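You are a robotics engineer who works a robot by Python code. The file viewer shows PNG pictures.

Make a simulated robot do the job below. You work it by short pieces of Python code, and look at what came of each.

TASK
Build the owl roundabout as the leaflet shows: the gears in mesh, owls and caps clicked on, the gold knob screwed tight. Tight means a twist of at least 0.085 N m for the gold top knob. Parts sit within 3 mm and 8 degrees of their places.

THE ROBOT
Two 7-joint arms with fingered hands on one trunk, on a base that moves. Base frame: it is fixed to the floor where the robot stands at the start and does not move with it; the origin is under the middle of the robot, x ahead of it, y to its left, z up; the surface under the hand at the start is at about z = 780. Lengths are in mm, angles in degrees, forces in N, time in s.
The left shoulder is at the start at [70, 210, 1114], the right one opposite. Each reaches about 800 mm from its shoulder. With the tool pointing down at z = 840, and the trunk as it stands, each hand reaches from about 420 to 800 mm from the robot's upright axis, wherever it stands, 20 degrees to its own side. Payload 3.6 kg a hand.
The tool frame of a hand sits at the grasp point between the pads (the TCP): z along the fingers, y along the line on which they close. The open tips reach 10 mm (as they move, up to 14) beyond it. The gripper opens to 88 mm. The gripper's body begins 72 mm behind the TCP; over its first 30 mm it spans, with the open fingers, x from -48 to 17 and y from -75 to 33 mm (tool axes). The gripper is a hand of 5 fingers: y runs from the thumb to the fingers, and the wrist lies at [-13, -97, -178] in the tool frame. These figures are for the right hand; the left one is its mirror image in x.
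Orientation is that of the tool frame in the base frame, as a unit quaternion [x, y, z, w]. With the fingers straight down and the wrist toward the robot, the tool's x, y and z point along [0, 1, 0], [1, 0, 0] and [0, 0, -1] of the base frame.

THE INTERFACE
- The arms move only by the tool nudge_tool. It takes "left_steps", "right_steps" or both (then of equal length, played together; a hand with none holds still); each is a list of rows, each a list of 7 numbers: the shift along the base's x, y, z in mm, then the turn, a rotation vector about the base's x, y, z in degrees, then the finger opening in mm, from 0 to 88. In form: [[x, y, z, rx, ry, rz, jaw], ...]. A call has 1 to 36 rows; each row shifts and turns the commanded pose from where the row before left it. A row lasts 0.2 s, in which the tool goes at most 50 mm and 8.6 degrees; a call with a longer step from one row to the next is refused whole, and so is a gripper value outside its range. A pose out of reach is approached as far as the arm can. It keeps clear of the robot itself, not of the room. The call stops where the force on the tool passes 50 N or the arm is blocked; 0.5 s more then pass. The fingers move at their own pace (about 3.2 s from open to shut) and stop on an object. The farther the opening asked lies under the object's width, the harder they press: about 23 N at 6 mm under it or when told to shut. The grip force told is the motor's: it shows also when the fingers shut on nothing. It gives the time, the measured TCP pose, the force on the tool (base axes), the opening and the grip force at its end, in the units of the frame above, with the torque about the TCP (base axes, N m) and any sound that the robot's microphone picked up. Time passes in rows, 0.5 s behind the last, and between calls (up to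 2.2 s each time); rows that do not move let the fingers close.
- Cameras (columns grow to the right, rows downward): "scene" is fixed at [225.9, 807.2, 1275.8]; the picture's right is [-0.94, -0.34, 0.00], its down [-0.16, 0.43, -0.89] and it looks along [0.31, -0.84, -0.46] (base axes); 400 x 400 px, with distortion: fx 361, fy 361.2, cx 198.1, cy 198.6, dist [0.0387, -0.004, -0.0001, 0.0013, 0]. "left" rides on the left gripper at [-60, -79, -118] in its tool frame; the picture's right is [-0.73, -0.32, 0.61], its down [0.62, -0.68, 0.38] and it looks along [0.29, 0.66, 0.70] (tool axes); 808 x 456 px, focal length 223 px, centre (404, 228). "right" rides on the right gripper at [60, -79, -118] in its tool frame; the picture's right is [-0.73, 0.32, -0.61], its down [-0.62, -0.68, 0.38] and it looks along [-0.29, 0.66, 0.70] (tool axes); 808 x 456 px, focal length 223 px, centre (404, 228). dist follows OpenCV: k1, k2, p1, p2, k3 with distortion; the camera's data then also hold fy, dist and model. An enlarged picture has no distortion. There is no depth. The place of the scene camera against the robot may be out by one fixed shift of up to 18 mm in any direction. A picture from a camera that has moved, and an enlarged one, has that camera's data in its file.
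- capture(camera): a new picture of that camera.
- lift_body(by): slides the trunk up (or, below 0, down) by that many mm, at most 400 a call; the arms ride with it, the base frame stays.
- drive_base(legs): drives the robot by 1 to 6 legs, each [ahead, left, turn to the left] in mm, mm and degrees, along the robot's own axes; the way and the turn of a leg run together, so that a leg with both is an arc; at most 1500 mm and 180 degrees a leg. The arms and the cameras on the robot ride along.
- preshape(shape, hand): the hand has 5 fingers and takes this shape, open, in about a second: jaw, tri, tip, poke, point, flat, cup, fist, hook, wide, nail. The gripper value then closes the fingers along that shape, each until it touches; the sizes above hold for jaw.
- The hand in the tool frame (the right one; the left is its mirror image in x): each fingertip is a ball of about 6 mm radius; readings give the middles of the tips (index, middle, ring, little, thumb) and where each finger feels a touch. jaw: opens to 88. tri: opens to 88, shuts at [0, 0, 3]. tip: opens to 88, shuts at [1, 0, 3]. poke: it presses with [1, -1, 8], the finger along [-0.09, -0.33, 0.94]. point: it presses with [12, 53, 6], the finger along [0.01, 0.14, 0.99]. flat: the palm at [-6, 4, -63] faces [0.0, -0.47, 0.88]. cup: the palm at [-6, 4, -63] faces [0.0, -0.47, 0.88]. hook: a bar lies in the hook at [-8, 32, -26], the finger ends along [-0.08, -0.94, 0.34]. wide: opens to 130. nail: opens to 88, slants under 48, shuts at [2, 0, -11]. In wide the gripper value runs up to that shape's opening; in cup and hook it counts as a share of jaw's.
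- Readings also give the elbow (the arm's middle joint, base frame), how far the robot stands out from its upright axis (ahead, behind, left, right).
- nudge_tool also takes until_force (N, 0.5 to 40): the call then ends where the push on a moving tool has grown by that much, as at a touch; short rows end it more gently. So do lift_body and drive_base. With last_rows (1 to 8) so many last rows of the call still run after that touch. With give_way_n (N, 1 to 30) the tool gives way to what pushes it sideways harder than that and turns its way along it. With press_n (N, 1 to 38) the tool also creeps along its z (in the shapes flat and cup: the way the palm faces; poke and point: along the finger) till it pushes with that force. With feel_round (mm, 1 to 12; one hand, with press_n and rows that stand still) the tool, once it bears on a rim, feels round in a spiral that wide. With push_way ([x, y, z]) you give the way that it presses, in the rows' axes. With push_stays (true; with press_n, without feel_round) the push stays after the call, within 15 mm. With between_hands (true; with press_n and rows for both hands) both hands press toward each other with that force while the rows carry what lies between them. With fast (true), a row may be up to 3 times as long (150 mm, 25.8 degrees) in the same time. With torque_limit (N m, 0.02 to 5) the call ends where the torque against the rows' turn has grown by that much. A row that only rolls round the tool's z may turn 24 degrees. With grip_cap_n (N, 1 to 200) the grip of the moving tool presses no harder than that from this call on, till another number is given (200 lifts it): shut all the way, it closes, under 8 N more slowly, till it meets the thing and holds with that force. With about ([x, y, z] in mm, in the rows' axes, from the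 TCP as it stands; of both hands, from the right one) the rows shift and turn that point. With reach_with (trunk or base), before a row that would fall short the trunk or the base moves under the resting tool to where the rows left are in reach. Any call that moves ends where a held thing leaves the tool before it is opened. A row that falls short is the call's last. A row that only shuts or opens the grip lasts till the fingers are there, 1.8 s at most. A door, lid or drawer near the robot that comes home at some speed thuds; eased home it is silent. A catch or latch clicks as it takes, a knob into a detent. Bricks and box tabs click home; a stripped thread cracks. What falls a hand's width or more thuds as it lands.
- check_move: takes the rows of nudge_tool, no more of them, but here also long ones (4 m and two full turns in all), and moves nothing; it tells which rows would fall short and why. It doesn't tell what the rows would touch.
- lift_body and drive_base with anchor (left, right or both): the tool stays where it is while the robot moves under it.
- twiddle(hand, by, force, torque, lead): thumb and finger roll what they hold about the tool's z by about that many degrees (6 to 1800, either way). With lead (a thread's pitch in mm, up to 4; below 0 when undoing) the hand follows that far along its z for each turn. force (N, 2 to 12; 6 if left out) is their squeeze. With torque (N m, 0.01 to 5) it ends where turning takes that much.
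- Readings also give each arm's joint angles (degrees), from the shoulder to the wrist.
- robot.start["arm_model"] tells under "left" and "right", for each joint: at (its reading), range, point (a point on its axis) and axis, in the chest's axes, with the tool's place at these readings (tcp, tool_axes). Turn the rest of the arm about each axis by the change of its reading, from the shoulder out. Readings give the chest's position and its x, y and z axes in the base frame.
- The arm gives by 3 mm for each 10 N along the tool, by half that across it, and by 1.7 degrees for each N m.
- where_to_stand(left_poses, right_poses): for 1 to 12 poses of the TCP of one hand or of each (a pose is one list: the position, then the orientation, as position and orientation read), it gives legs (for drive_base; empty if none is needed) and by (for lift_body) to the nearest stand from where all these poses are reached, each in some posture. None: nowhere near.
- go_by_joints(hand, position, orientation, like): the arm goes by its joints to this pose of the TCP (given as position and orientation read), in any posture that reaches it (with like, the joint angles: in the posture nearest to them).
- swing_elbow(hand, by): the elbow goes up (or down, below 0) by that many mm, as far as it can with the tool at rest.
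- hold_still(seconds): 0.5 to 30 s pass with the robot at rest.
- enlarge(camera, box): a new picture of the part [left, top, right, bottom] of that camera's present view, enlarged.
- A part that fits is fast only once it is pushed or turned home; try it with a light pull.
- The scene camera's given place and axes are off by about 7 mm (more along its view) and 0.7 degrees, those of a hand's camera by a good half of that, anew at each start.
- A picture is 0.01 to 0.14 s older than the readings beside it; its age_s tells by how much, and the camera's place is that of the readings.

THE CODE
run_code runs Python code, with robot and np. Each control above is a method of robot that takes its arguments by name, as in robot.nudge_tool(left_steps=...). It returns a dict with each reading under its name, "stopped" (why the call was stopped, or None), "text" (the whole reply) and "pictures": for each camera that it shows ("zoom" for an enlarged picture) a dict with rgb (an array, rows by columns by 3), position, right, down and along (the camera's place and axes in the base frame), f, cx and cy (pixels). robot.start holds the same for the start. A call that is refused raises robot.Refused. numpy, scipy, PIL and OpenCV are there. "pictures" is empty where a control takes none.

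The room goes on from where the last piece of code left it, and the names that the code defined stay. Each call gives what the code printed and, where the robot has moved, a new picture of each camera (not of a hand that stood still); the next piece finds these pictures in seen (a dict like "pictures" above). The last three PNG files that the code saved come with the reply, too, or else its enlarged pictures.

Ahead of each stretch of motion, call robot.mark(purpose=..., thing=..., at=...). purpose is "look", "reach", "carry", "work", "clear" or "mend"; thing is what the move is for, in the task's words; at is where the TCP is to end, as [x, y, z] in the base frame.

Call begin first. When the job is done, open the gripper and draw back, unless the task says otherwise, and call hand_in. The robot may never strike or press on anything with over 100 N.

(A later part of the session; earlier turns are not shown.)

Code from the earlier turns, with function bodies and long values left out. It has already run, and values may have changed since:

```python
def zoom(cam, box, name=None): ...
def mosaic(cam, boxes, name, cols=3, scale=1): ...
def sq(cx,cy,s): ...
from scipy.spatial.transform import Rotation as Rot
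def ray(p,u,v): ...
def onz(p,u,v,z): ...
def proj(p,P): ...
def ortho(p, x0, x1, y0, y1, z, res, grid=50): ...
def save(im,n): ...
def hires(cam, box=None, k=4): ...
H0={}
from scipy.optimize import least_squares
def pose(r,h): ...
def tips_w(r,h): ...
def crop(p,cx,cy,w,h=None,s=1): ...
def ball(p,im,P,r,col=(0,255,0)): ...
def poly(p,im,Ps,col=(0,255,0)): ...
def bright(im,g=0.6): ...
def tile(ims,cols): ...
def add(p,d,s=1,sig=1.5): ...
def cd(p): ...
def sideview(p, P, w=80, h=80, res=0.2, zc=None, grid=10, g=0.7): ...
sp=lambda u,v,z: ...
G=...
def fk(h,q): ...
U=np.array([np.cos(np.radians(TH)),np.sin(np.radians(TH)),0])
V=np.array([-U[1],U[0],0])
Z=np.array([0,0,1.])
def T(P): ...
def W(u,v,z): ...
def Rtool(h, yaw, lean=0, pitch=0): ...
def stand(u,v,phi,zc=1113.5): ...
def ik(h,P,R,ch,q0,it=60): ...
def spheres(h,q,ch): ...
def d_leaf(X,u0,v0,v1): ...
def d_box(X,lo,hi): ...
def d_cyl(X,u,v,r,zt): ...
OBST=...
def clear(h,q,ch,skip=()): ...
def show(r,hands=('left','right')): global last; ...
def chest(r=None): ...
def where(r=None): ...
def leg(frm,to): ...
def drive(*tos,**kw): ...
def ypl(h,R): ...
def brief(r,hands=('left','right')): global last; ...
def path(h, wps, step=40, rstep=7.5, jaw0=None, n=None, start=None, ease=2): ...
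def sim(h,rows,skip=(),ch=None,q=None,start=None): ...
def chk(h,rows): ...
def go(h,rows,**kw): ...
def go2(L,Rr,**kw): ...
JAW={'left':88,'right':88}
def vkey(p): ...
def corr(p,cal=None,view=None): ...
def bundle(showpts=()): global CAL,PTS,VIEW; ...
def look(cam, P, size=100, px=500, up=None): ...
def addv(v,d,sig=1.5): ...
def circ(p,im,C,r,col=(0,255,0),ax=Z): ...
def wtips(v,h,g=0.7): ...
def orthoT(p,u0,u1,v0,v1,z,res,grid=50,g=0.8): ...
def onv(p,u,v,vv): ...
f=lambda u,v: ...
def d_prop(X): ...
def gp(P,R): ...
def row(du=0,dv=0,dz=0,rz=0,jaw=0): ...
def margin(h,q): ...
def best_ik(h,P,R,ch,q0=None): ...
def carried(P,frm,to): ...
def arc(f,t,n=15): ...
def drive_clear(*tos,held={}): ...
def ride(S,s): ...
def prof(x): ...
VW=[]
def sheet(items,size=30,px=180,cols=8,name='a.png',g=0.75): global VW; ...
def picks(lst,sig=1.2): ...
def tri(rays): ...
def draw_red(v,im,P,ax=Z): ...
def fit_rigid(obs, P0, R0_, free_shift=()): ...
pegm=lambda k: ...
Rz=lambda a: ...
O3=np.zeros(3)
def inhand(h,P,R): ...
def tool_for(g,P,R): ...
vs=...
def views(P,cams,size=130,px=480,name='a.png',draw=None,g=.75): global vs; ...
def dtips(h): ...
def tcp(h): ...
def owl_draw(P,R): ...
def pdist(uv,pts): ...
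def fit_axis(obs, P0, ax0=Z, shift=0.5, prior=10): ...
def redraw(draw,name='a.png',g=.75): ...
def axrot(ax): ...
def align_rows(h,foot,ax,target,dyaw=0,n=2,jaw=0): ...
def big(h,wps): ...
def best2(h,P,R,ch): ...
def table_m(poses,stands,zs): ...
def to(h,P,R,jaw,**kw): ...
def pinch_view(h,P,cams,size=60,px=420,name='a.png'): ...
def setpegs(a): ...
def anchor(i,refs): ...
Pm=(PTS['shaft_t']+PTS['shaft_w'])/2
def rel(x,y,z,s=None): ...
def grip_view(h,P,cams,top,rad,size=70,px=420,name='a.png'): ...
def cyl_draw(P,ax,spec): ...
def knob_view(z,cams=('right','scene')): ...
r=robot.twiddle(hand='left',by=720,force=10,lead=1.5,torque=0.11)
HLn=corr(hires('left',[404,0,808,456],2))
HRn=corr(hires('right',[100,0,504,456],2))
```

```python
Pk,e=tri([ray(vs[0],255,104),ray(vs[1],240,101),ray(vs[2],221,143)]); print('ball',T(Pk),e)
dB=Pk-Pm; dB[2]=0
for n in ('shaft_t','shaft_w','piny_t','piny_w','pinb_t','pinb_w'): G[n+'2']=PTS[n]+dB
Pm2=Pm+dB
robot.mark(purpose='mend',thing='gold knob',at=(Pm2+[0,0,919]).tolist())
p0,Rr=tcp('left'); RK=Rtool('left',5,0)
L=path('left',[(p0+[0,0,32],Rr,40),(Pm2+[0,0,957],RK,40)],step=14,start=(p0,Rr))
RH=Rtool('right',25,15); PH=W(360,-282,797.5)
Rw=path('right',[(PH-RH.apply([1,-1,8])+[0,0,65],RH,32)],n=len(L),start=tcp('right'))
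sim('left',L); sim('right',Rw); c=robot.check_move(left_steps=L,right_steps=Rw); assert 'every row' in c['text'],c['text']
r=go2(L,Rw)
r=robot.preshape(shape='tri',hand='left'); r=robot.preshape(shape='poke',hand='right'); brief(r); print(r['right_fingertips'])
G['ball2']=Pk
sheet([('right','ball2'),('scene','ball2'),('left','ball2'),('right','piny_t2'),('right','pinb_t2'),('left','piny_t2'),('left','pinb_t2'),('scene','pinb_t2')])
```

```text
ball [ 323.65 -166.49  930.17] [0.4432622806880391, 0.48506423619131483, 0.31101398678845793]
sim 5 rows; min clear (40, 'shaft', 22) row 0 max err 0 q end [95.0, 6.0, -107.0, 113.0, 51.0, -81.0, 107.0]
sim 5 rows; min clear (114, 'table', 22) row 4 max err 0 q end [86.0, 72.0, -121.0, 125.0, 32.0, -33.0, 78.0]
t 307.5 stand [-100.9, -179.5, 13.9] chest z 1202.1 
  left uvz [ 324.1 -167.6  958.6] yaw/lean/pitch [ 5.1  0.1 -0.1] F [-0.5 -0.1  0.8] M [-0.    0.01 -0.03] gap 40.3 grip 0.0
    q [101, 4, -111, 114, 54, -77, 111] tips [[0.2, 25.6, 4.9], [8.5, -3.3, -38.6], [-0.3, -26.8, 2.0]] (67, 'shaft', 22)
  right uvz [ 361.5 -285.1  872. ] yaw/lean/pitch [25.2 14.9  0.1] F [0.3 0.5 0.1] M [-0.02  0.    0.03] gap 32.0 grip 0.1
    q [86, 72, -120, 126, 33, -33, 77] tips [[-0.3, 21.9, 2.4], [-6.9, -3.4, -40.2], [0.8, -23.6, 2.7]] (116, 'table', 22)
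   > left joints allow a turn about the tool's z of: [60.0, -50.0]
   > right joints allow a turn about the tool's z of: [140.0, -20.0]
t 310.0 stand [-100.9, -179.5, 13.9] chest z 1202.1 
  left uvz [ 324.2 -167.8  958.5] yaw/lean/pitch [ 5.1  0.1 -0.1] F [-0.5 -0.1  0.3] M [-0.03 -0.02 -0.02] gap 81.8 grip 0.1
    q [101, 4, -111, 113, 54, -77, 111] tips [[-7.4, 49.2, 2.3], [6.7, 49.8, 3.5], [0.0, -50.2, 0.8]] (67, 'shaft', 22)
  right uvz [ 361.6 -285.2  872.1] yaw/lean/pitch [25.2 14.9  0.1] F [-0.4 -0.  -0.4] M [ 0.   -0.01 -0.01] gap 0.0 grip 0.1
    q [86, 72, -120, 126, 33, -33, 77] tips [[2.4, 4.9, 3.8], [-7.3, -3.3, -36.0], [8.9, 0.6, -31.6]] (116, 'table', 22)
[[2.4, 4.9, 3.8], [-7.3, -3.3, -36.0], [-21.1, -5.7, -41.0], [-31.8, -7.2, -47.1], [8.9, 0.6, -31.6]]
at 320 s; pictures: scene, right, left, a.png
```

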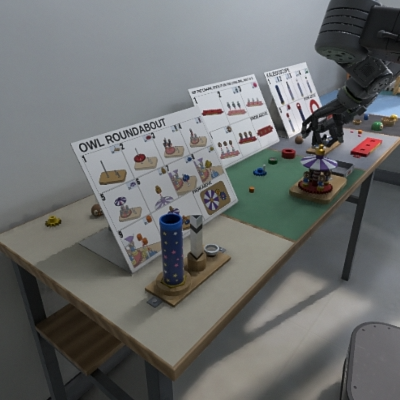

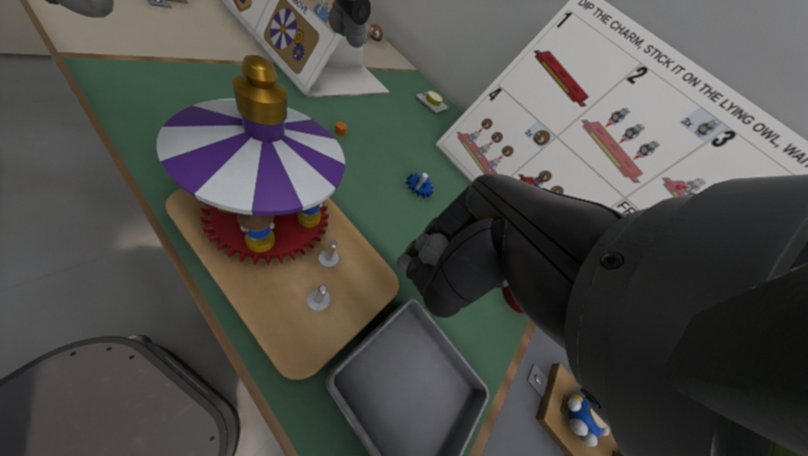

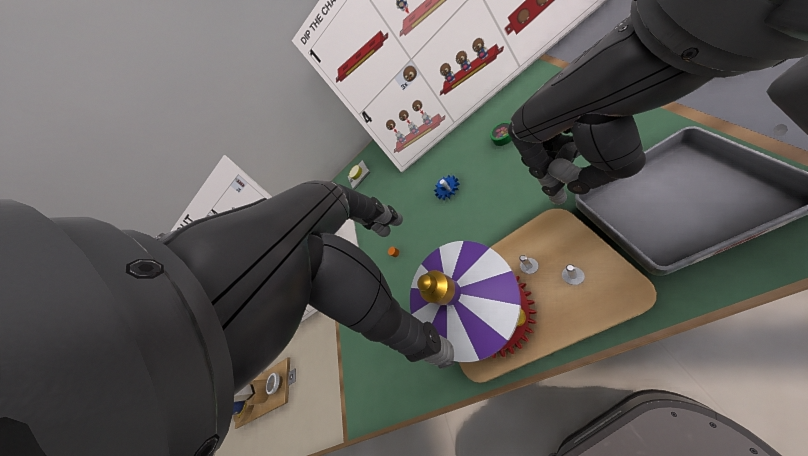

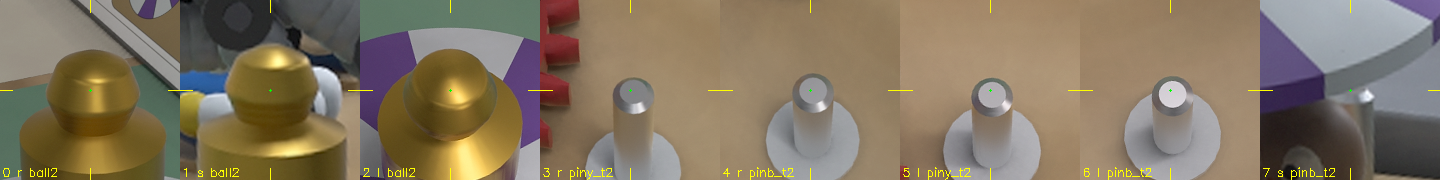

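```python
JAW['left']=88; JAW['right']=0
PKg=Pm2+[0,0,916]; Pt=PKg-RK.apply([0,-1.2,3])
L=path('left',[(Pt,RK,36)],n=9,start=tcp('left'))
Rw=path('right',[(PH-RH.apply([1,-1,8])+[0,0,8],RH,0)],n=9,start=tcp('right'))
robot.mark(purpose='reach',thing='gold knob',at=Pt.tolist())
r=go2(L,Rw)
robot.mark(purpose='work',thing='wooden base',at=(PH+[0,0,8]).tolist())
r=go('right',[row()]*8,press_n=12,push_way=[0,0,-1],push_stays=True)
grip_view('left',PKg,('left','scene','right'),Pm2+[0,0,922],12.4)
```

```text
t 326.1 stand [-100.9, -179.5, 13.9] chest z 1201.9 
  left uvz [ 324.5 -166.   920.1] yaw/lean/pitch [ 5.1  0.1 -0.1] F [-0.1 -0.  -0.2] M [ 0.   -0.01 -0.01] gap 36.1 grip 0.1
    q [99, 2, -117, 112, 50, -73, 115] tips [[-7.4, 24.1, 2.8], [7.2, 23.9, 2.9], [0.5, -25.1, 2.1]] (30, 'shaft', 22)
  right uvz [ 359.2 -284.1  812.7] yaw/lean/pitch [24.8 15.3 -0.3] F [-0.   0.4 -0.4] M [-0.02 -0.01  0.03] gap 0.0 grip 0.0
    q [72, 68, -116, 119, 18, -30, 88] tips [[3.0, -3.2, 1.7], [-6.9, -3.0, -40.7], [5.0, -2.7, -33.9]] (57, 'table', 22)
   > left joints allow a turn about the tool's z of: [170.0, -60.0]
   > right joints allow a turn about the tool's z of: [120.0, -360.0]
t 328.3 stand [-100.9, -179.5, 13.9] chest z 1202.2 
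  right uvz [ 360.6 -283.7  805.3] yaw/lean/pitch [24.9 15.4 -0.4] F [-1.3 -0.5 13.6] M [ 0.   -0.01  0.  ] gap 0.0 grip 0.0
    q [70, 67, -115, 117, 16, -29, 89] tips [[1.8, -2.5, 1.9], [-6.9, -3.0, -40.7], [5.0, -2.7, -33.9]] (50, 'table', 22)
   > left_mean force: [0.02, 0.0, -0.01]
   > right_mean force: [0.63, 0.46, 9.29]
   > right_still pressing with: 12
   > right_touch: [[-2.2, 0.4, 7.2], -, -, -, -]
   > right joints allow a turn about the tool's z of: [120.0, -330.0]
target in tool [-1.82 -0.85  4.08]
at 328 s; pictures: scene, right, left, a.png
```

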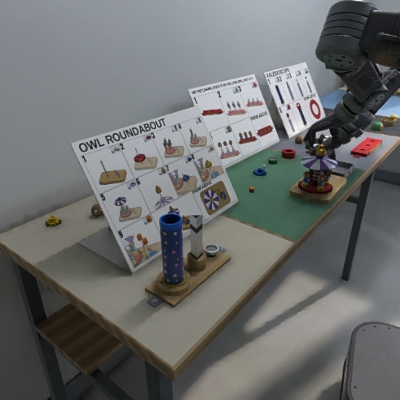

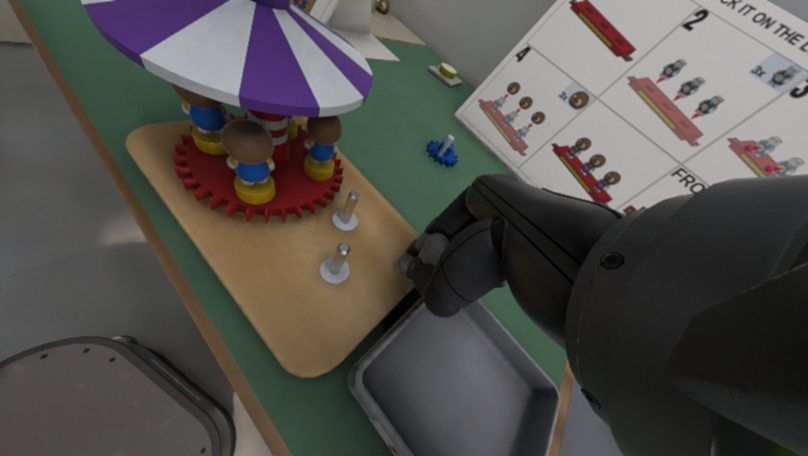

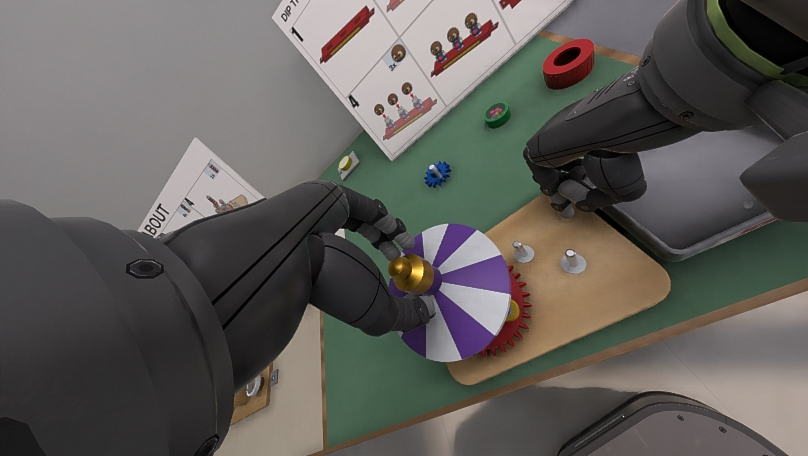

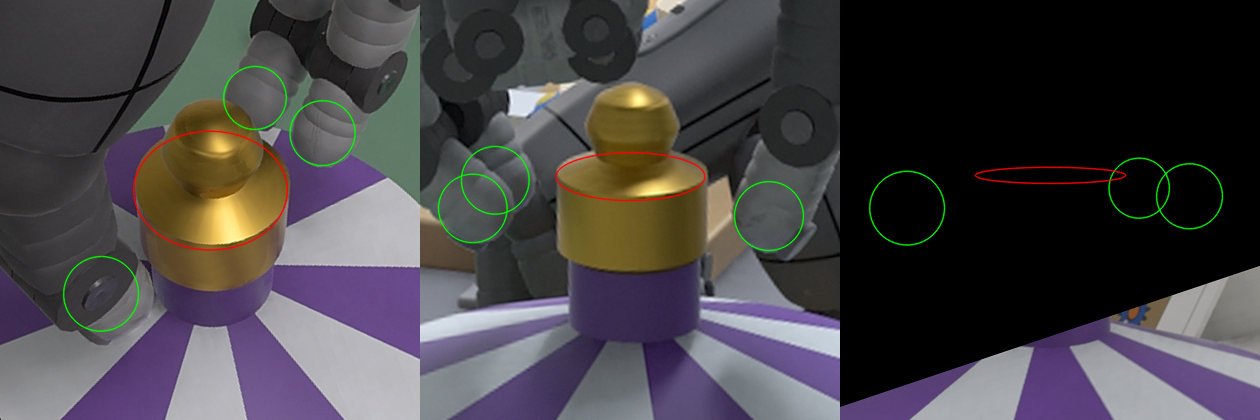

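```python
robot.mark(purpose='work',thing='gold knob',at=Pt.tolist())
r=go('left',[row(0.1,-1.5,-0.7,jaw=36),row(jaw=36),row(),row()],grip_cap_n=14)
print(r['left_wrist_torque'])
tc=[t for t in r['left_touch'] if t]; assert len(tc)==3
tp=np.array(r['left_fingertips'])[[0,1,4],:2]
cc=least_squares(lambda x:np.linalg.norm(tp-x[:2],axis=1)-x[2],[0,0,16]).x; print('centre by tips',cc)
p,R=tcp('left'); ab=(Pm2+[0,0,p[2]]-p)*0.5+R.apply([cc[0],cc[1],0])*0.5; print('about',T(ab))
r=go('left',[row(rz=-2.5)]*24,torque_limit=0.12,about=ab.tolist())
print(r['left_wrist_torque'])
grip_view('left',PKg,('left','scene'),Pm2+[0,0,922],12.4)
```

```text
t 331.4 stand [-100.9, -179.5, 13.9] chest z 1202.7 
  left uvz [ 324.5 -165.8  919.8] yaw/lean/pitch [ 5.1  0.1 -0.1] F [-1.1  1.7  0.2] M [0.03 0.01 0.04] gap 15.8 grip 14.5
    q [99, 1, -117, 111, 50, -73, 115] tips [[-8.0, 12.2, 3.0], [8.2, 13.5, 2.5], [-0.1, -15.7, 1.5]] (30, 'shaft', 22)
   > left_mean force: [-0.15, 0.55, -0.12]
   > left_touch: [[-5.5, 9.1, 3.3], [5.9, 10.3, 2.9], -, -, [-0.3, -13.2, 3.0]]
   > right_mean force: [-3.9, 0.33, 12.62]
   > right_still pressing with: 12
   > right_touch: [[-2.6, 2.9, 8.4], -, -, -, -]
   > left joints allow a turn about the tool's z of: [170.0, -60.0]
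[0.03, 0.0, 0.04]
centre by tips [ 1.15 -0.28 15.47]
about [-0.47  0.44 -0.  ]
t 335.8 stand [-100.9, -179.5, 13.9] chest z 1199.4 STOPPED: stopped in row 12 (left hand): the torque grew by the amount asked; the commanded pose is now the measured one
  left uvz [ 325.1 -168.2  918.3] yaw/lean/pitch [-22.4  -0.4  -0. ] F [-0.6 -2.1  1.1] M [ 0.03 -0.01  0.2 ] gap 16.7 grip 14.5
    q [97, 10, -116, 114, 44, -56, 88] tips [[-8.0, 12.2, 3.0], [8.4, 13.8, 3.2], [-1.8, -15.4, 2.0]] (30, 'shaft', 22)
   > left_touch: [[-4.7, 9.4, 2.9], [5.7, 11.3, 3.3], -, -, [-0.6, -12.0, 1.6]]
   > right_still pressing with: 12
   > right_touch: [[-3.2, 3.3, 7.7], -, -, -, -]
   > left joints allow a turn about the tool's z of: [40.0, -80.0]
   > stopped in row 12 (left hand): the torque grew by the amount asked; the commanded pose is now the measured one
[0.02, -0.02, 0.2]
target in tool [ 0.4  -1.36  2.98]
at 336 s; pictures: scene, left, a.png
```

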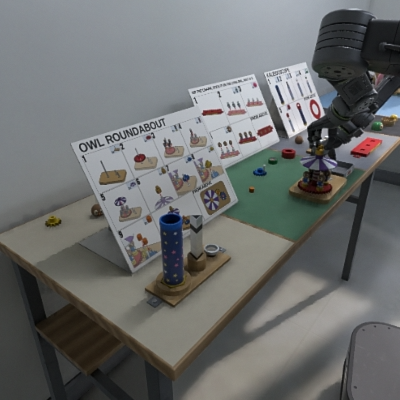

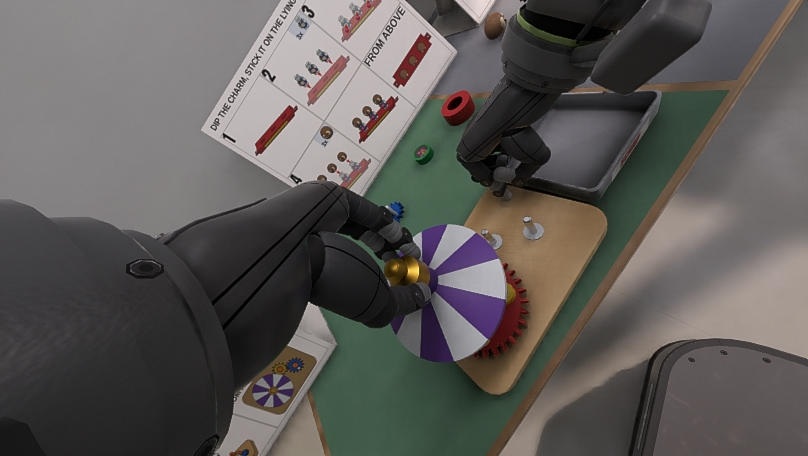

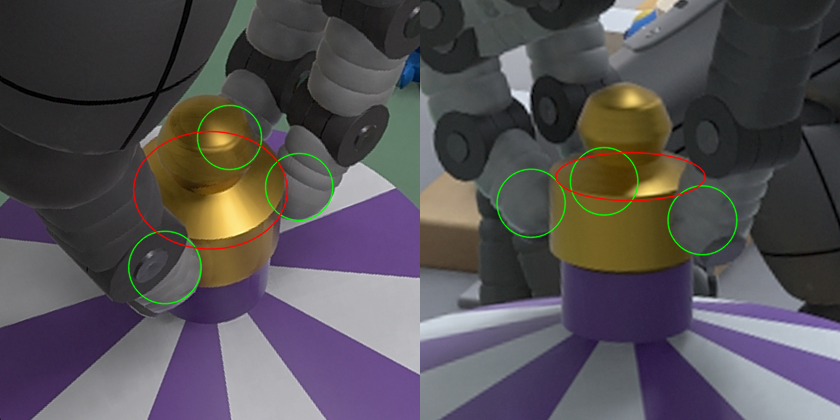

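```python
robot.mark(purpose='clear',thing='gold knob',at=W(370,-40,1060).tolist())
r=go('left',[row(jaw=38),row(jaw=38)])
p0,Rr=tcp('left')
L=path('left',[(p0+[0,0,40],Rr,38),(W(380,-60,1075),Rtool('left',-10,10),38)],step=22,start=(p0,Rr))
RB=Rtool('right',62,15); PBl=PTS['blue']-[0,0,5.5]; Pt=PBl-RB.apply([0,-0.5,3])
p1,R1=tcp('right')
Rw=path('right',[(p1+W(5,-5,45),R1,0),(Pt+[0,0,85],RB,0)],step=22,start=(p1,R1))
n=max(len(L),len(Rw)); L+=[row(jaw=38)]*(n-len(L)); Rw+=[row()]*(n-len(Rw))
sim('left',L); sim('right',Rw+[row(dz=-28)]*3); c=robot.check_move(left_steps=L,right_steps=Rw); assert 'every row' in c['text'],c['text']
r=go2(L,Rw)
robot.mark(purpose='reach',thing='blue gear',at=Pt.tolist())
r=robot.preshape(shape='tip',hand='right'); brief(r,['right']); JAW['right']=88
sheet([('scene','ball2'),('left','ball2'),('right','piny_t2'),('right','pinb_t2'),('left','piny_t2'),('left','pinb_t2'),('scene','pinb_t2'),('right','blue')],name='b.png')
def top(cam,P,half=35,res=0.15,grid=10):
    v=look(cam,P,2.9*half,700); t=T(P); top.v=v
    return orthoT(v,t[0]-half,t[0]+half,t[1]-half,t[1]+half,P[2],res,grid)
save(tile([top(c,PTS['blue']-[0,0,13]) for c in ('right','left')],2),'a.png')
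```

```text
t 337.8 stand [-100.9, -179.5, 13.9] chest z 1199.4 
  left uvz [ 325.  -167.8  918.2] yaw/lean/pitch [-22.8  -0.3   0.1] F [ 0.1 -0.2  0.2] M [0.   0.03 0.01] gap 37.9 grip 0.0
    q [97, 10, -116, 114, 44, -56, 87] tips [[-6.4, 24.4, 3.2], [7.1, 25.3, 3.3], [-0.4, -26.6, 2.1]] (29, 'shaft', 22)
   > left_mean force: [-0.42, -0.41, -0.04]
   > right_mean force: [-3.73, 0.58, 12.57]
   > right_still pressing with: 12
   > right_touch: [[-3.1, 2.8, 8.0], -, -, -, -]
   > left joints allow a turn about the tool's z of: [40.0, -80.0]
sim 18 rows; min clear (36, 'shaft', 22) row 0 max err 0 q end [112.0, 32.0, -107.0, 111.0, 77.0, -51.0, 67.0]
sim 21 rows; min clear (42, 'table', 22) row 20 max err 0 q end [69.0, 28.0, -99.0, 44.0, 135.0, -45.0, -52.0]
t 342.6 stand [-100.9, -179.5, 13.9] chest z 1200.8 
  left uvz [ 380.1  -59.3 1078. ] yaw/lean/pitch [-10.   10.3  -0.1] F [-0.1 -0.3  0.4] M [0.   0.   0.01] gap 37.9 grip 0.0
    q [113, 33, -107, 113, 76, -51, 68] tips [[-6.4, 24.4, 3.2], [7.1, 25.3, 3.3], [-0.4, -26.6, 2.1]] (210, 'owlleaf', 22)
  right uvz [ 532.  -195.4  877.8] yaw/lean/pitch [61.8 14.7  0.1] F [-0.2  0.3  0.1] M [ 0.01 -0.02 -0.01] gap 0.0 grip 0.1
    q [77, 37, -96, 61, 122, -46, -36] tips [[1.3, 1.5, 2.5], [-6.9, -3.0, -40.7], [5.6, -1.7, -34.0]] (109, 'dip', 22)
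   > left joints allow a turn about the tool's z of: [100.0, -110.0]
   > right joints allow a turn about the tool's z of: [130.0, -30.0]
t 343.5 stand [-100.9, -179.5, 13.9] chest z 1200.8 
  right uvz [ 532.1 -195.5  877.8] yaw/lean/pitch [61.8 14.7  0.1] F [0.3 0.7 0.2] M [0.01 0.01 0.01] gap 79.8 grip 0.1
    q [77, 37, -96, 61, 122, -46, -36] tips [[-0.4, 45.0, 3.6], [-6.9, -3.0, -40.7], [-0.2, -47.4, 1.8]] (109, 'dip', 22)
at 344 s; pictures: scene, right, left, b.png, a.png
```

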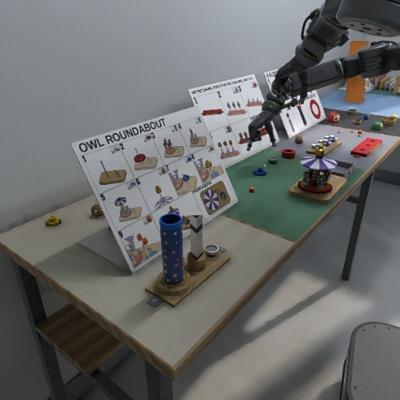

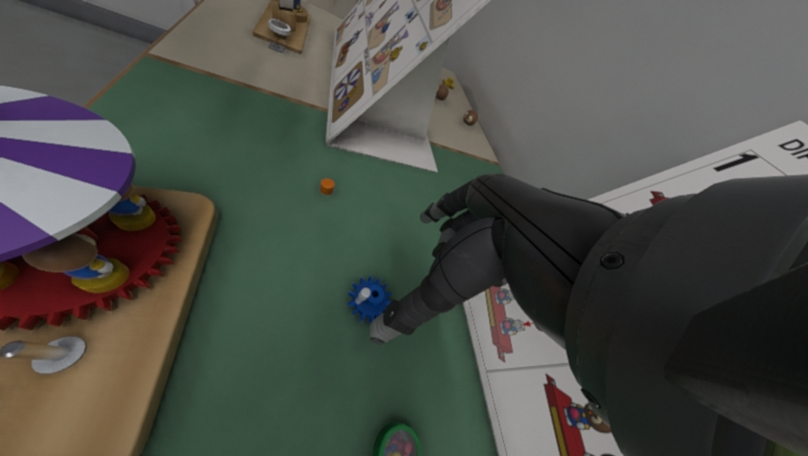

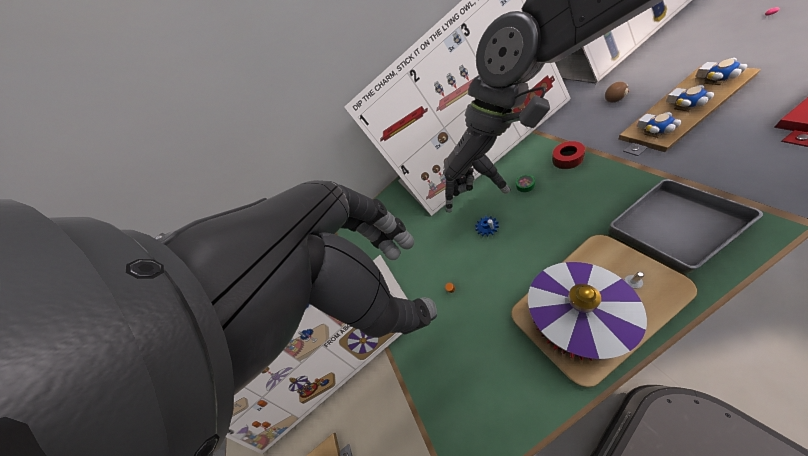

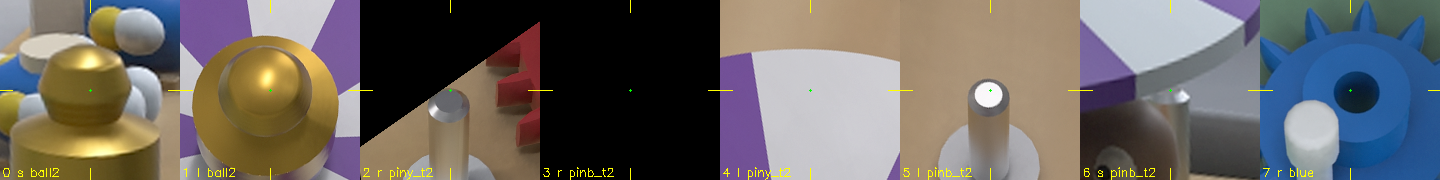

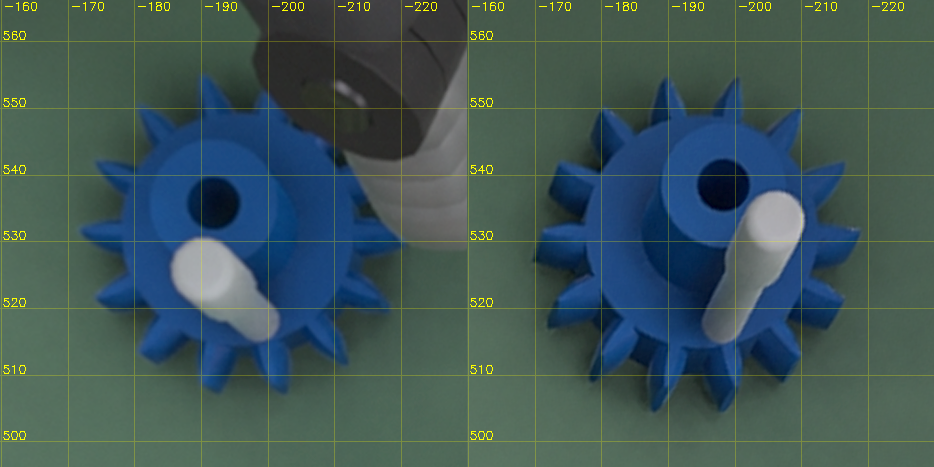

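```python
Pk,e=tri([ray(VW[0],85,90),ray(VW[1],85.5,90)]); print(T(Pk),e)
Pb,e=tri([ray(VW[5],88.5,94),ray(VW[6],89,91)]); print(T(Pb),e)
Py=onz(VW[2],88.5,101,Pb[2]); print(T(Py))
def base_fit(Pk,Pb):
    a0=np.arctan2(*(PTS['pinb_t']-Pm)[[1,0]]); a1=np.arctan2(*(Pb-Pk)[[1,0]]); Rb=Rot.from_euler('z',a1-a0)
    c0=(PTS['pinb_t']+Pm)/2; c1=(Pk+Pb)/2; c1[2]=c0[2]
    B={k:c1+Rb.apply(P-c0) for k,P in (('m',Pm),('y',PTS['piny_t']),('b',PTS['pinb_t']))}
    print('base turned',np.degrees(a1-a0),{k:T(P).round(1).tolist() for k,P in B.items()}); return B
B=base_fit(Pk,Pb)
ang=lambda d:np.degrees(np.arctan2(d@V,d@U))
print('dir m->y',ang(B['y']-B['m']),'b->y',ang(B['y']-B['b']))
def teeth(v,im,C,N,ph,r0,r1,col=(0,255,0)):
    for k in range(N):
        a=np.radians(ph+360*k/N); d=W(np.cos(a),np.sin(a),0); poly(v,im,np.array([C+r0*d,C+r1*d]),col)
def topd(cam,P,draw,half=35,res=0.15):
    v=look(cam,P,2.9*half,900); im=v['rgb'].copy(); draw(v,im); v['rgb']=im; t=T(P)
    return orthoT(v,t[0]-half,t[0]+half,t[1]-half,t[1]+half,P[2],res,0)
Cr=B['m']+[0,0,806.5]
save(tile([topd(c,Cr,lambda v,im:teeth(v,im,Cr,32,45,49,54),60,0.25) for c in ('right','scene')],2),'b.png')
PBl=PTS['blue']+W(0,-0.5,-5.5); Pt=PBl-RB.apply([0,-0.5,3])
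r=go('right',path('right',[(Pt+[0,0,30],RB,30)],n=7,start=tcp('right'))+[row(dz=d,jaw=30) for d in (-8,-8,-8,-6)])
grip_view('right',PBl,('right','scene','left'),PTS['blue'],9)
```

```text
[ 324.4  -166.25  930.16] [0.0418590690066335, 0.04185906900657843]
[ 314.73 -257.64  830.38] [0.11882342237985836, 0.11882342237990412]
[ 344.9  -231.1   830.38]
base turned -0.4597931153424773 {'m': [324.4, -166.0, 0.0], 'y': [343.0, -230.0, 830.3], 'b': [314.7, -257.9, 830.3]}
dir m->y -73.80441653528705 b->y 44.50871788534268
t 346.9 stand [-100.9, -179.5, 13.9] chest z 1200.7 
  right uvz [ 532.4 -195.3  797.6] yaw/lean/pitch [62.1 14.9  0.1] F [-0.  -0.2 -0.6] M [ 0.03 -0.    0.01] gap 30.0 grip 0.0
    q [67, 30, -93, 47, 126, -45, -49] tips [[0.5, 21.3, 3.4], [-6.7, -2.8, -38.8], [0.0, -20.9, 3.4]] (43, 'table', 22)
   > right joints allow a turn about the tool's z of: [20.0, -10.0]
target in tool [ 0.26 -1.02  3.21]
at 347 s; pictures: scene, right, b.png, a.png
```

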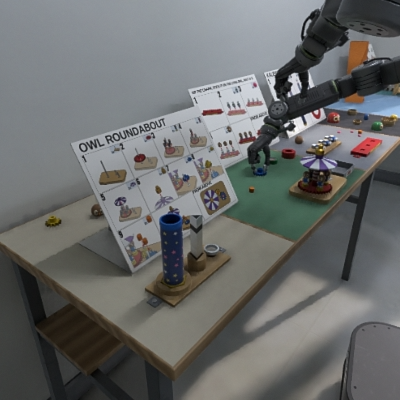

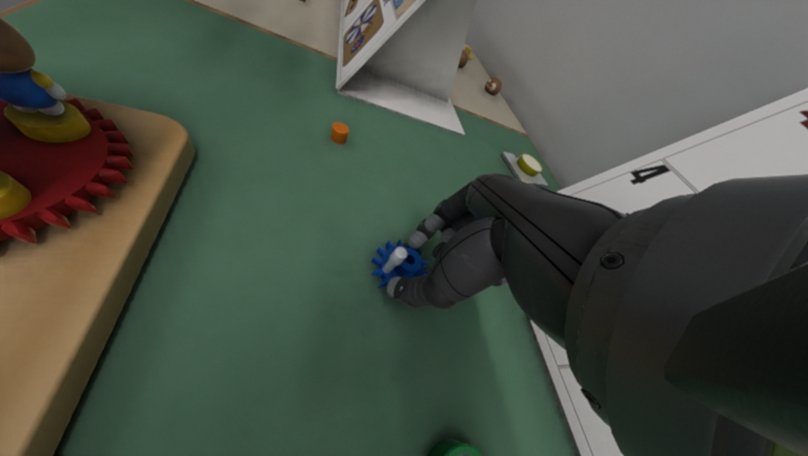

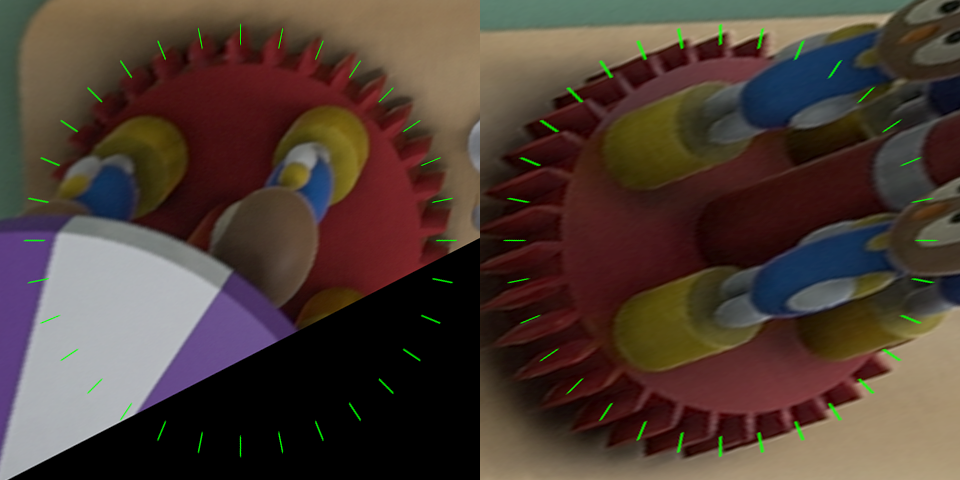

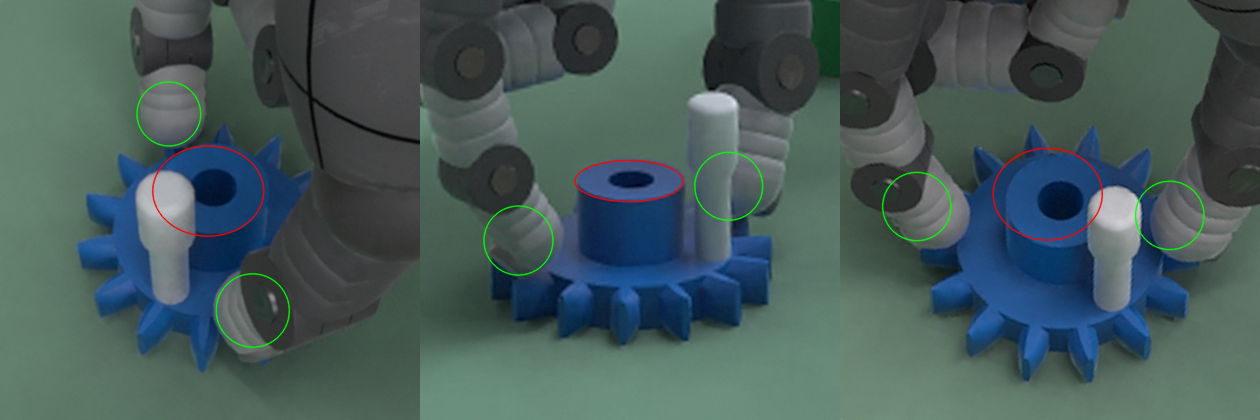

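```python
r=go('right',[row(0.2,-0.3,-0.3,jaw=30),row(),row()],grip_cap_n=5)
tp=r['right_fingertips']; assert 22<tp[0][1]-tp[4][1]<32
robot.mark(purpose='carry',thing='blue gear',at=(B['b']-[0,0,14]).tolist())
OBST['shaft']=lambda X:np.minimum(d_cyl(X,324.4,-166,13,938),np.hypot(np.maximum(np.hypot(X[:,0]-324.4,X[:,1]+166)-52.5,0),np.abs(X[:,2]-881))-2)
p0,Rr=tcp('right'); gb=Rr.inv().apply(PTS['blue']-p0); print(gb); gb[1]=(tp[0][1]+tp[4][1])/2+0.5
Rp=Rtool('right',33,15); Pt=B['b']+[0,0,28]-Rp.apply(gb)
rows=path('right',[(p0+W(-5,-8,50),Rtool('right',60,15),0),(Pt+W(70,-12,18),Rtool('right',38,15),0),(Pt,Rp,0)],step=24,start=(p0,Rr),ease=3)
sim('right',rows+[row(dz=-20)]*2); c=chk('right',rows+[row(dz=-20)]*2); assert 'every row' in c['text']
r=go('right',rows); p,R=tcp('right'); Ph=p+R.apply(gb)
views(Ph-[0,0,22],('right','scene','left'),size=90,px=480,draw=lambda v,im:(cyl_draw(Ph,Z,[(0,3.8),(-12.5,17.5)])(v,im),circ(v,im,B['b']-[0,0,30.2],9,(0,255,255)),circ(v,im,B['y'],2.3,(0,255,255)),teeth(v,im,Ph-[0,0,12.5],14,162.6,23,27)))
```

```text
t 348.9 stand [-100.9, -179.5, 13.9] chest z 1200.7 
  right uvz [ 533.2 -195.9  799.3] yaw/lean/pitch [61.9 15.   0.2] F [ 0.9 -0.   0.2] M [-0.02 -0.01  0.01] gap 13.6 grip 5.3
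    q [67, 29, -93, 46, 126, -46, -49] tips [[-0.5, 11.3, 2.1], [-6.3, -2.6, -46.1], [0.2, -12.6, 1.6]] (43, 'table', 22)
   > left_mean force: [0.13, 0.29, -0.22]
   > right_mean force: [-0.02, -0.1, 0.32]
   > right_touch: [[-1.0, 8.4, 3.4], -, -, -, [1.5, -8.9, 2.9]]
   > right joints allow a turn about the tool's z of: [20.0, -10.0]
[ 2.89 -0.03 -0.43]
sim 18 rows; min clear (23, 'shaft', 22) row 17 max err 0 q end [68.0, 68.0, -113.0, 125.0, 19.0, -31.0, 80.0]
check: every row is in reach
right fingertips at the last pose, as now bent (base frame): [[231.0, -341.0, 814.0], [221.0, -364.0, 859.0], [222.0, -379.0, 860.0], [225.0, -388.0, 863.0], [207.0, -348.0, 815.0]]
t 353.2 stand [-100.9, -179.5, 13.9] chest z 1201.1 
  right uvz [ 314.3 -259.8  855.4] yaw/lean/pitch [33.5 15.2 -0.1] F [-0.1 -0.1 -0.3] M [0.04 0.01 0.03] gap 13.6 grip 4.6
    q [72, 72, -110, 130, 28, -34, 73] tips [[-0.5, 11.3, 2.1], [-7.0, -2.4, -47.5], [0.2, -12.6, 1.6]] (29, 'shaft', 22)
   > right_touch: [[0.5, 8.8, 2.7], -, -, -, [0.9, -8.5, 3.9]]
   > right joints allow a turn about the tool's z of: [110.0, -20.0]
at 353 s; pictures: scene, right, a.png
```

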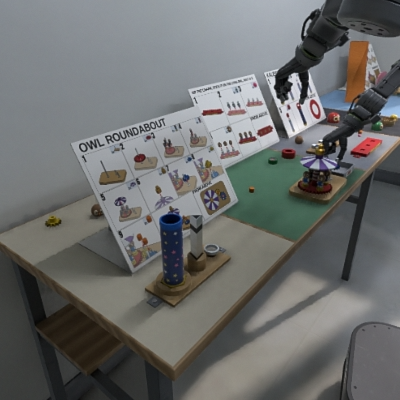

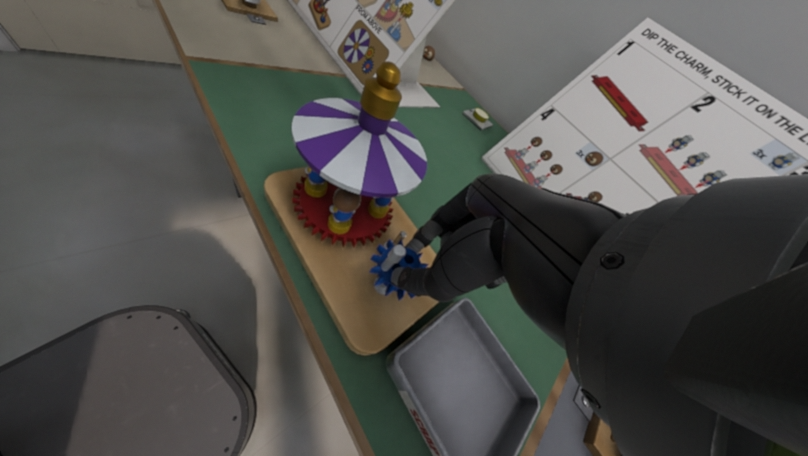

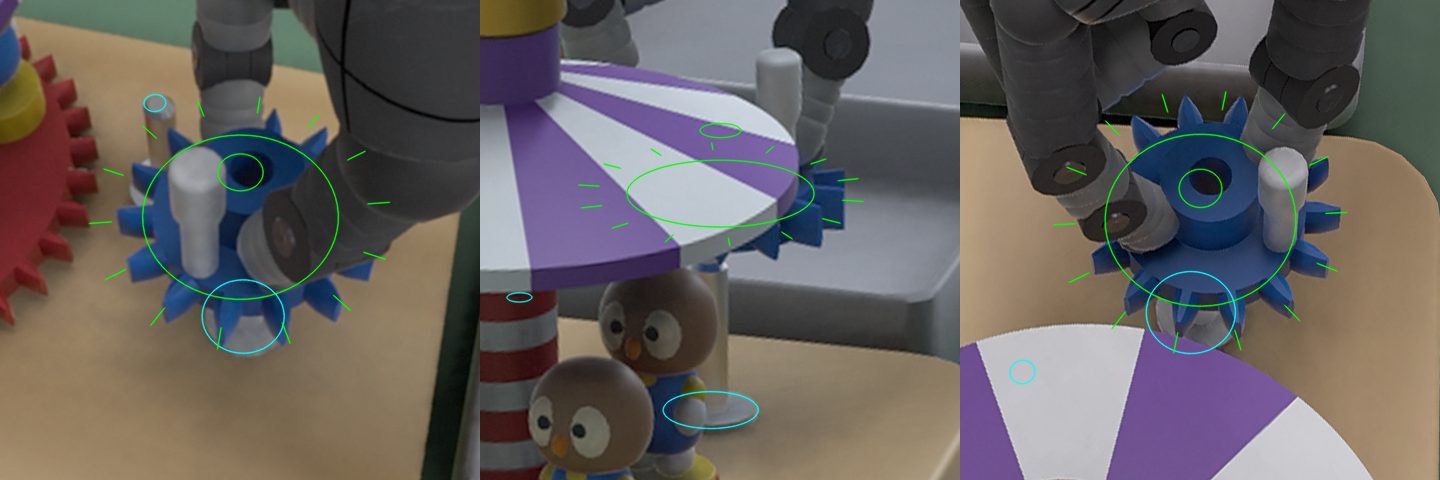

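```python
G['ball3']=B['m']+[0,0,930.2]; G['wb']=B['b']-[0,0,30.3]; G['hole']=Ph
sheet([('left','ball3'),('right','ball3'),('left','wb'),('right','wb'),('left','hole'),('right','hole')],px=240)
```

```text
at 353 s; pictures: a.png
```

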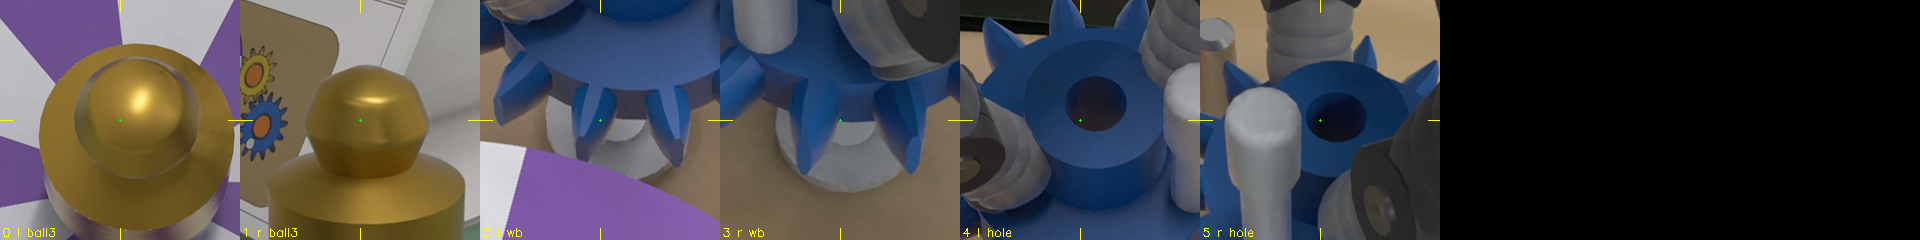

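```python
vs[2]['cx']+=11.5; vs[2]['cy']+=-0.7; vs[0]['cx']+=3.3; vs[0]['cy']+=1.5
ct=np.array([13.8,0,15.3]); cb=np.array([13.8,0,-12.3])
Pf,Rf=fit_rigid([(vs[0],O3,(251,170),1),(vs[0],ct,(197,168),2),(vs[0],cb,(200,264),2),(vs[1],ct,(298,54),1.5),(vs[2],O3,(250,176),1),(vs[2],ct,(323,166),2),(vs[2],cb,(320,238),2)],Ph,Rz(162.6))
ax=Rf.apply(Z); print(T(Pf),'tilt',np.degrees(T(ax)[:2]),'yaw',ang(Rf.apply([1,0,0])),'foot',T(Pf-19.5*ax),'pin',T(B['b']))
tipm=lambda k,z=-12.3:np.array([24*np.cos(k*2*np.pi/14),24*np.sin(k*2*np.pi/14),z])
redraw(lambda v,im:[poly(v,im,Pf+Rf.apply([tipm(k),tipm(k,-19.3)]),(255,255,0)) for k in range(14)])
```

```text
fit rms 0.68 []
[ 312.91 -259.18  858.29] tilt [ 1.17 -1.25] yaw 159.05962509057127 foot [ 312.52 -258.75  838.79] pin [ 314.71 -257.86  830.3 ]
at 353 s; pictures: a.png
```

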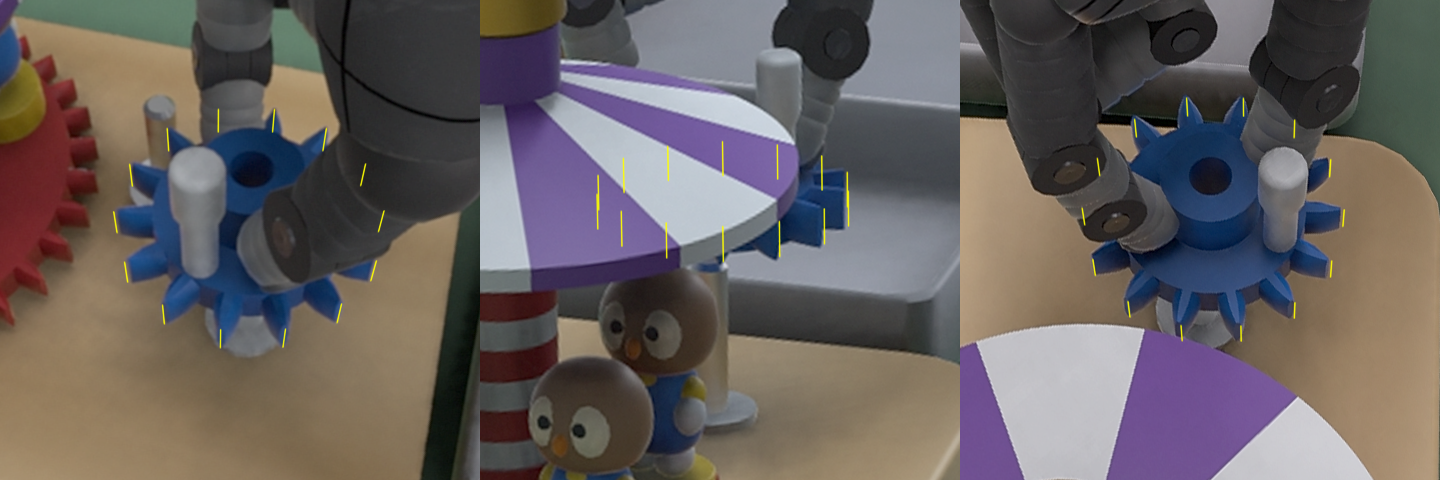

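```python
rows=align_rows('right',Pf-19.5*ax,ax,B['b']+[0,0,2],3.3,3)+[row(dz=-2)]*3+[row(dz=-4)]*5+[row(dz=-1.5)]*7
r=go('right',rows,until_force=2.5)
p,R=tcp('right'); print('foot z',(p+R.apply(gb))[2]-19.5+1.5)
views(B['b']-[0,0,15],('right','scene','left'),size=90,px=380,draw=cyl_draw(B['b']-[0,0,10.8],Z,[(0,9),(-12.3,17.5)]))
```

```text
t 355.0 stand [-100.9, -179.5, 13.9] chest z 1201.1 STOPPED: stopped in row 7 (right hand): the force on the tool changed by as much as was asked; the commanded pose now lies on the row's line, as far along as the tool got
  right uvz [ 317.  -257.5  845.9] yaw/lean/pitch [36.4 13.2 -0.1] F [0.2 0.8 0.5] M [0.01 0.01 0.03] gap 13.9 grip 5.8
    q [72, 70, -111, 129, 28, -34, 70] tips [[-0.5, 11.3, 2.1], [-7.0, -2.4, -47.5], [0.2, -12.6, 1.6]] (22, 'shaft', 22)
   > right_touch: [[0.1, 8.6, 2.4], -, -, -, [1.3, -8.4, 3.2]]
   > right joints allow a turn about the tool's z of: [110.0, -20.0]
   > stopped in row 7 (right hand): the force on the tool changed by as much as was asked; the commanded pose now lies on the row's line, as far along as the tool got
foot z 829.3185792469657
at 355 s; pictures: scene, right, a.png
```

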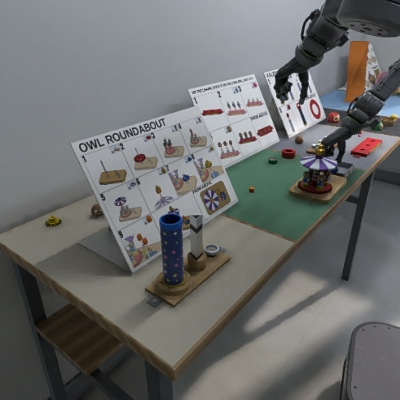

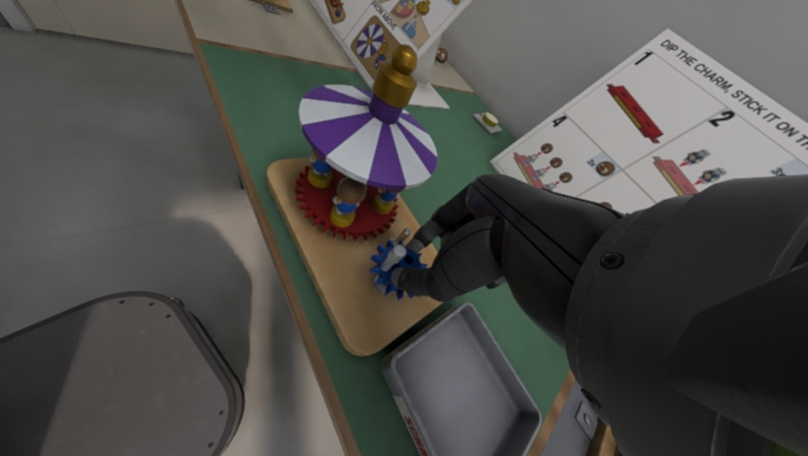

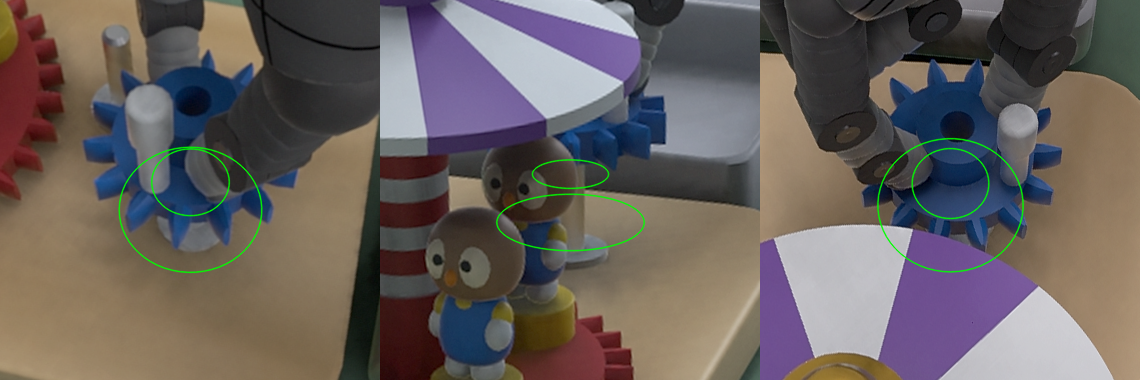

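```python
Pn=B['b']+[0,0,19]; Rn=Rz(162.4)
def dg(v,im):
    [poly(v,im,Pn+Rn.apply([tipm(k),tipm(k,-19.3)]),(255,255,0)) for k in range(14)]; circ(v,im,Pn,3.8); circ(v,im,G['wb'],9,(0,255,255)); circ(v,im,B['y'],2.3,(0,255,255)); circ(v,im,Pn+Rn.apply(ct),3)
views(B['b']+[0,0,2],('right','scene','left'),size=70,px=490,draw=dg)
sheet([('left','ball3'),('right','ball3'),('scene','ball3')],px=210,name='b.png')
```

```text
at 355 s; pictures: a.png, b.png
```

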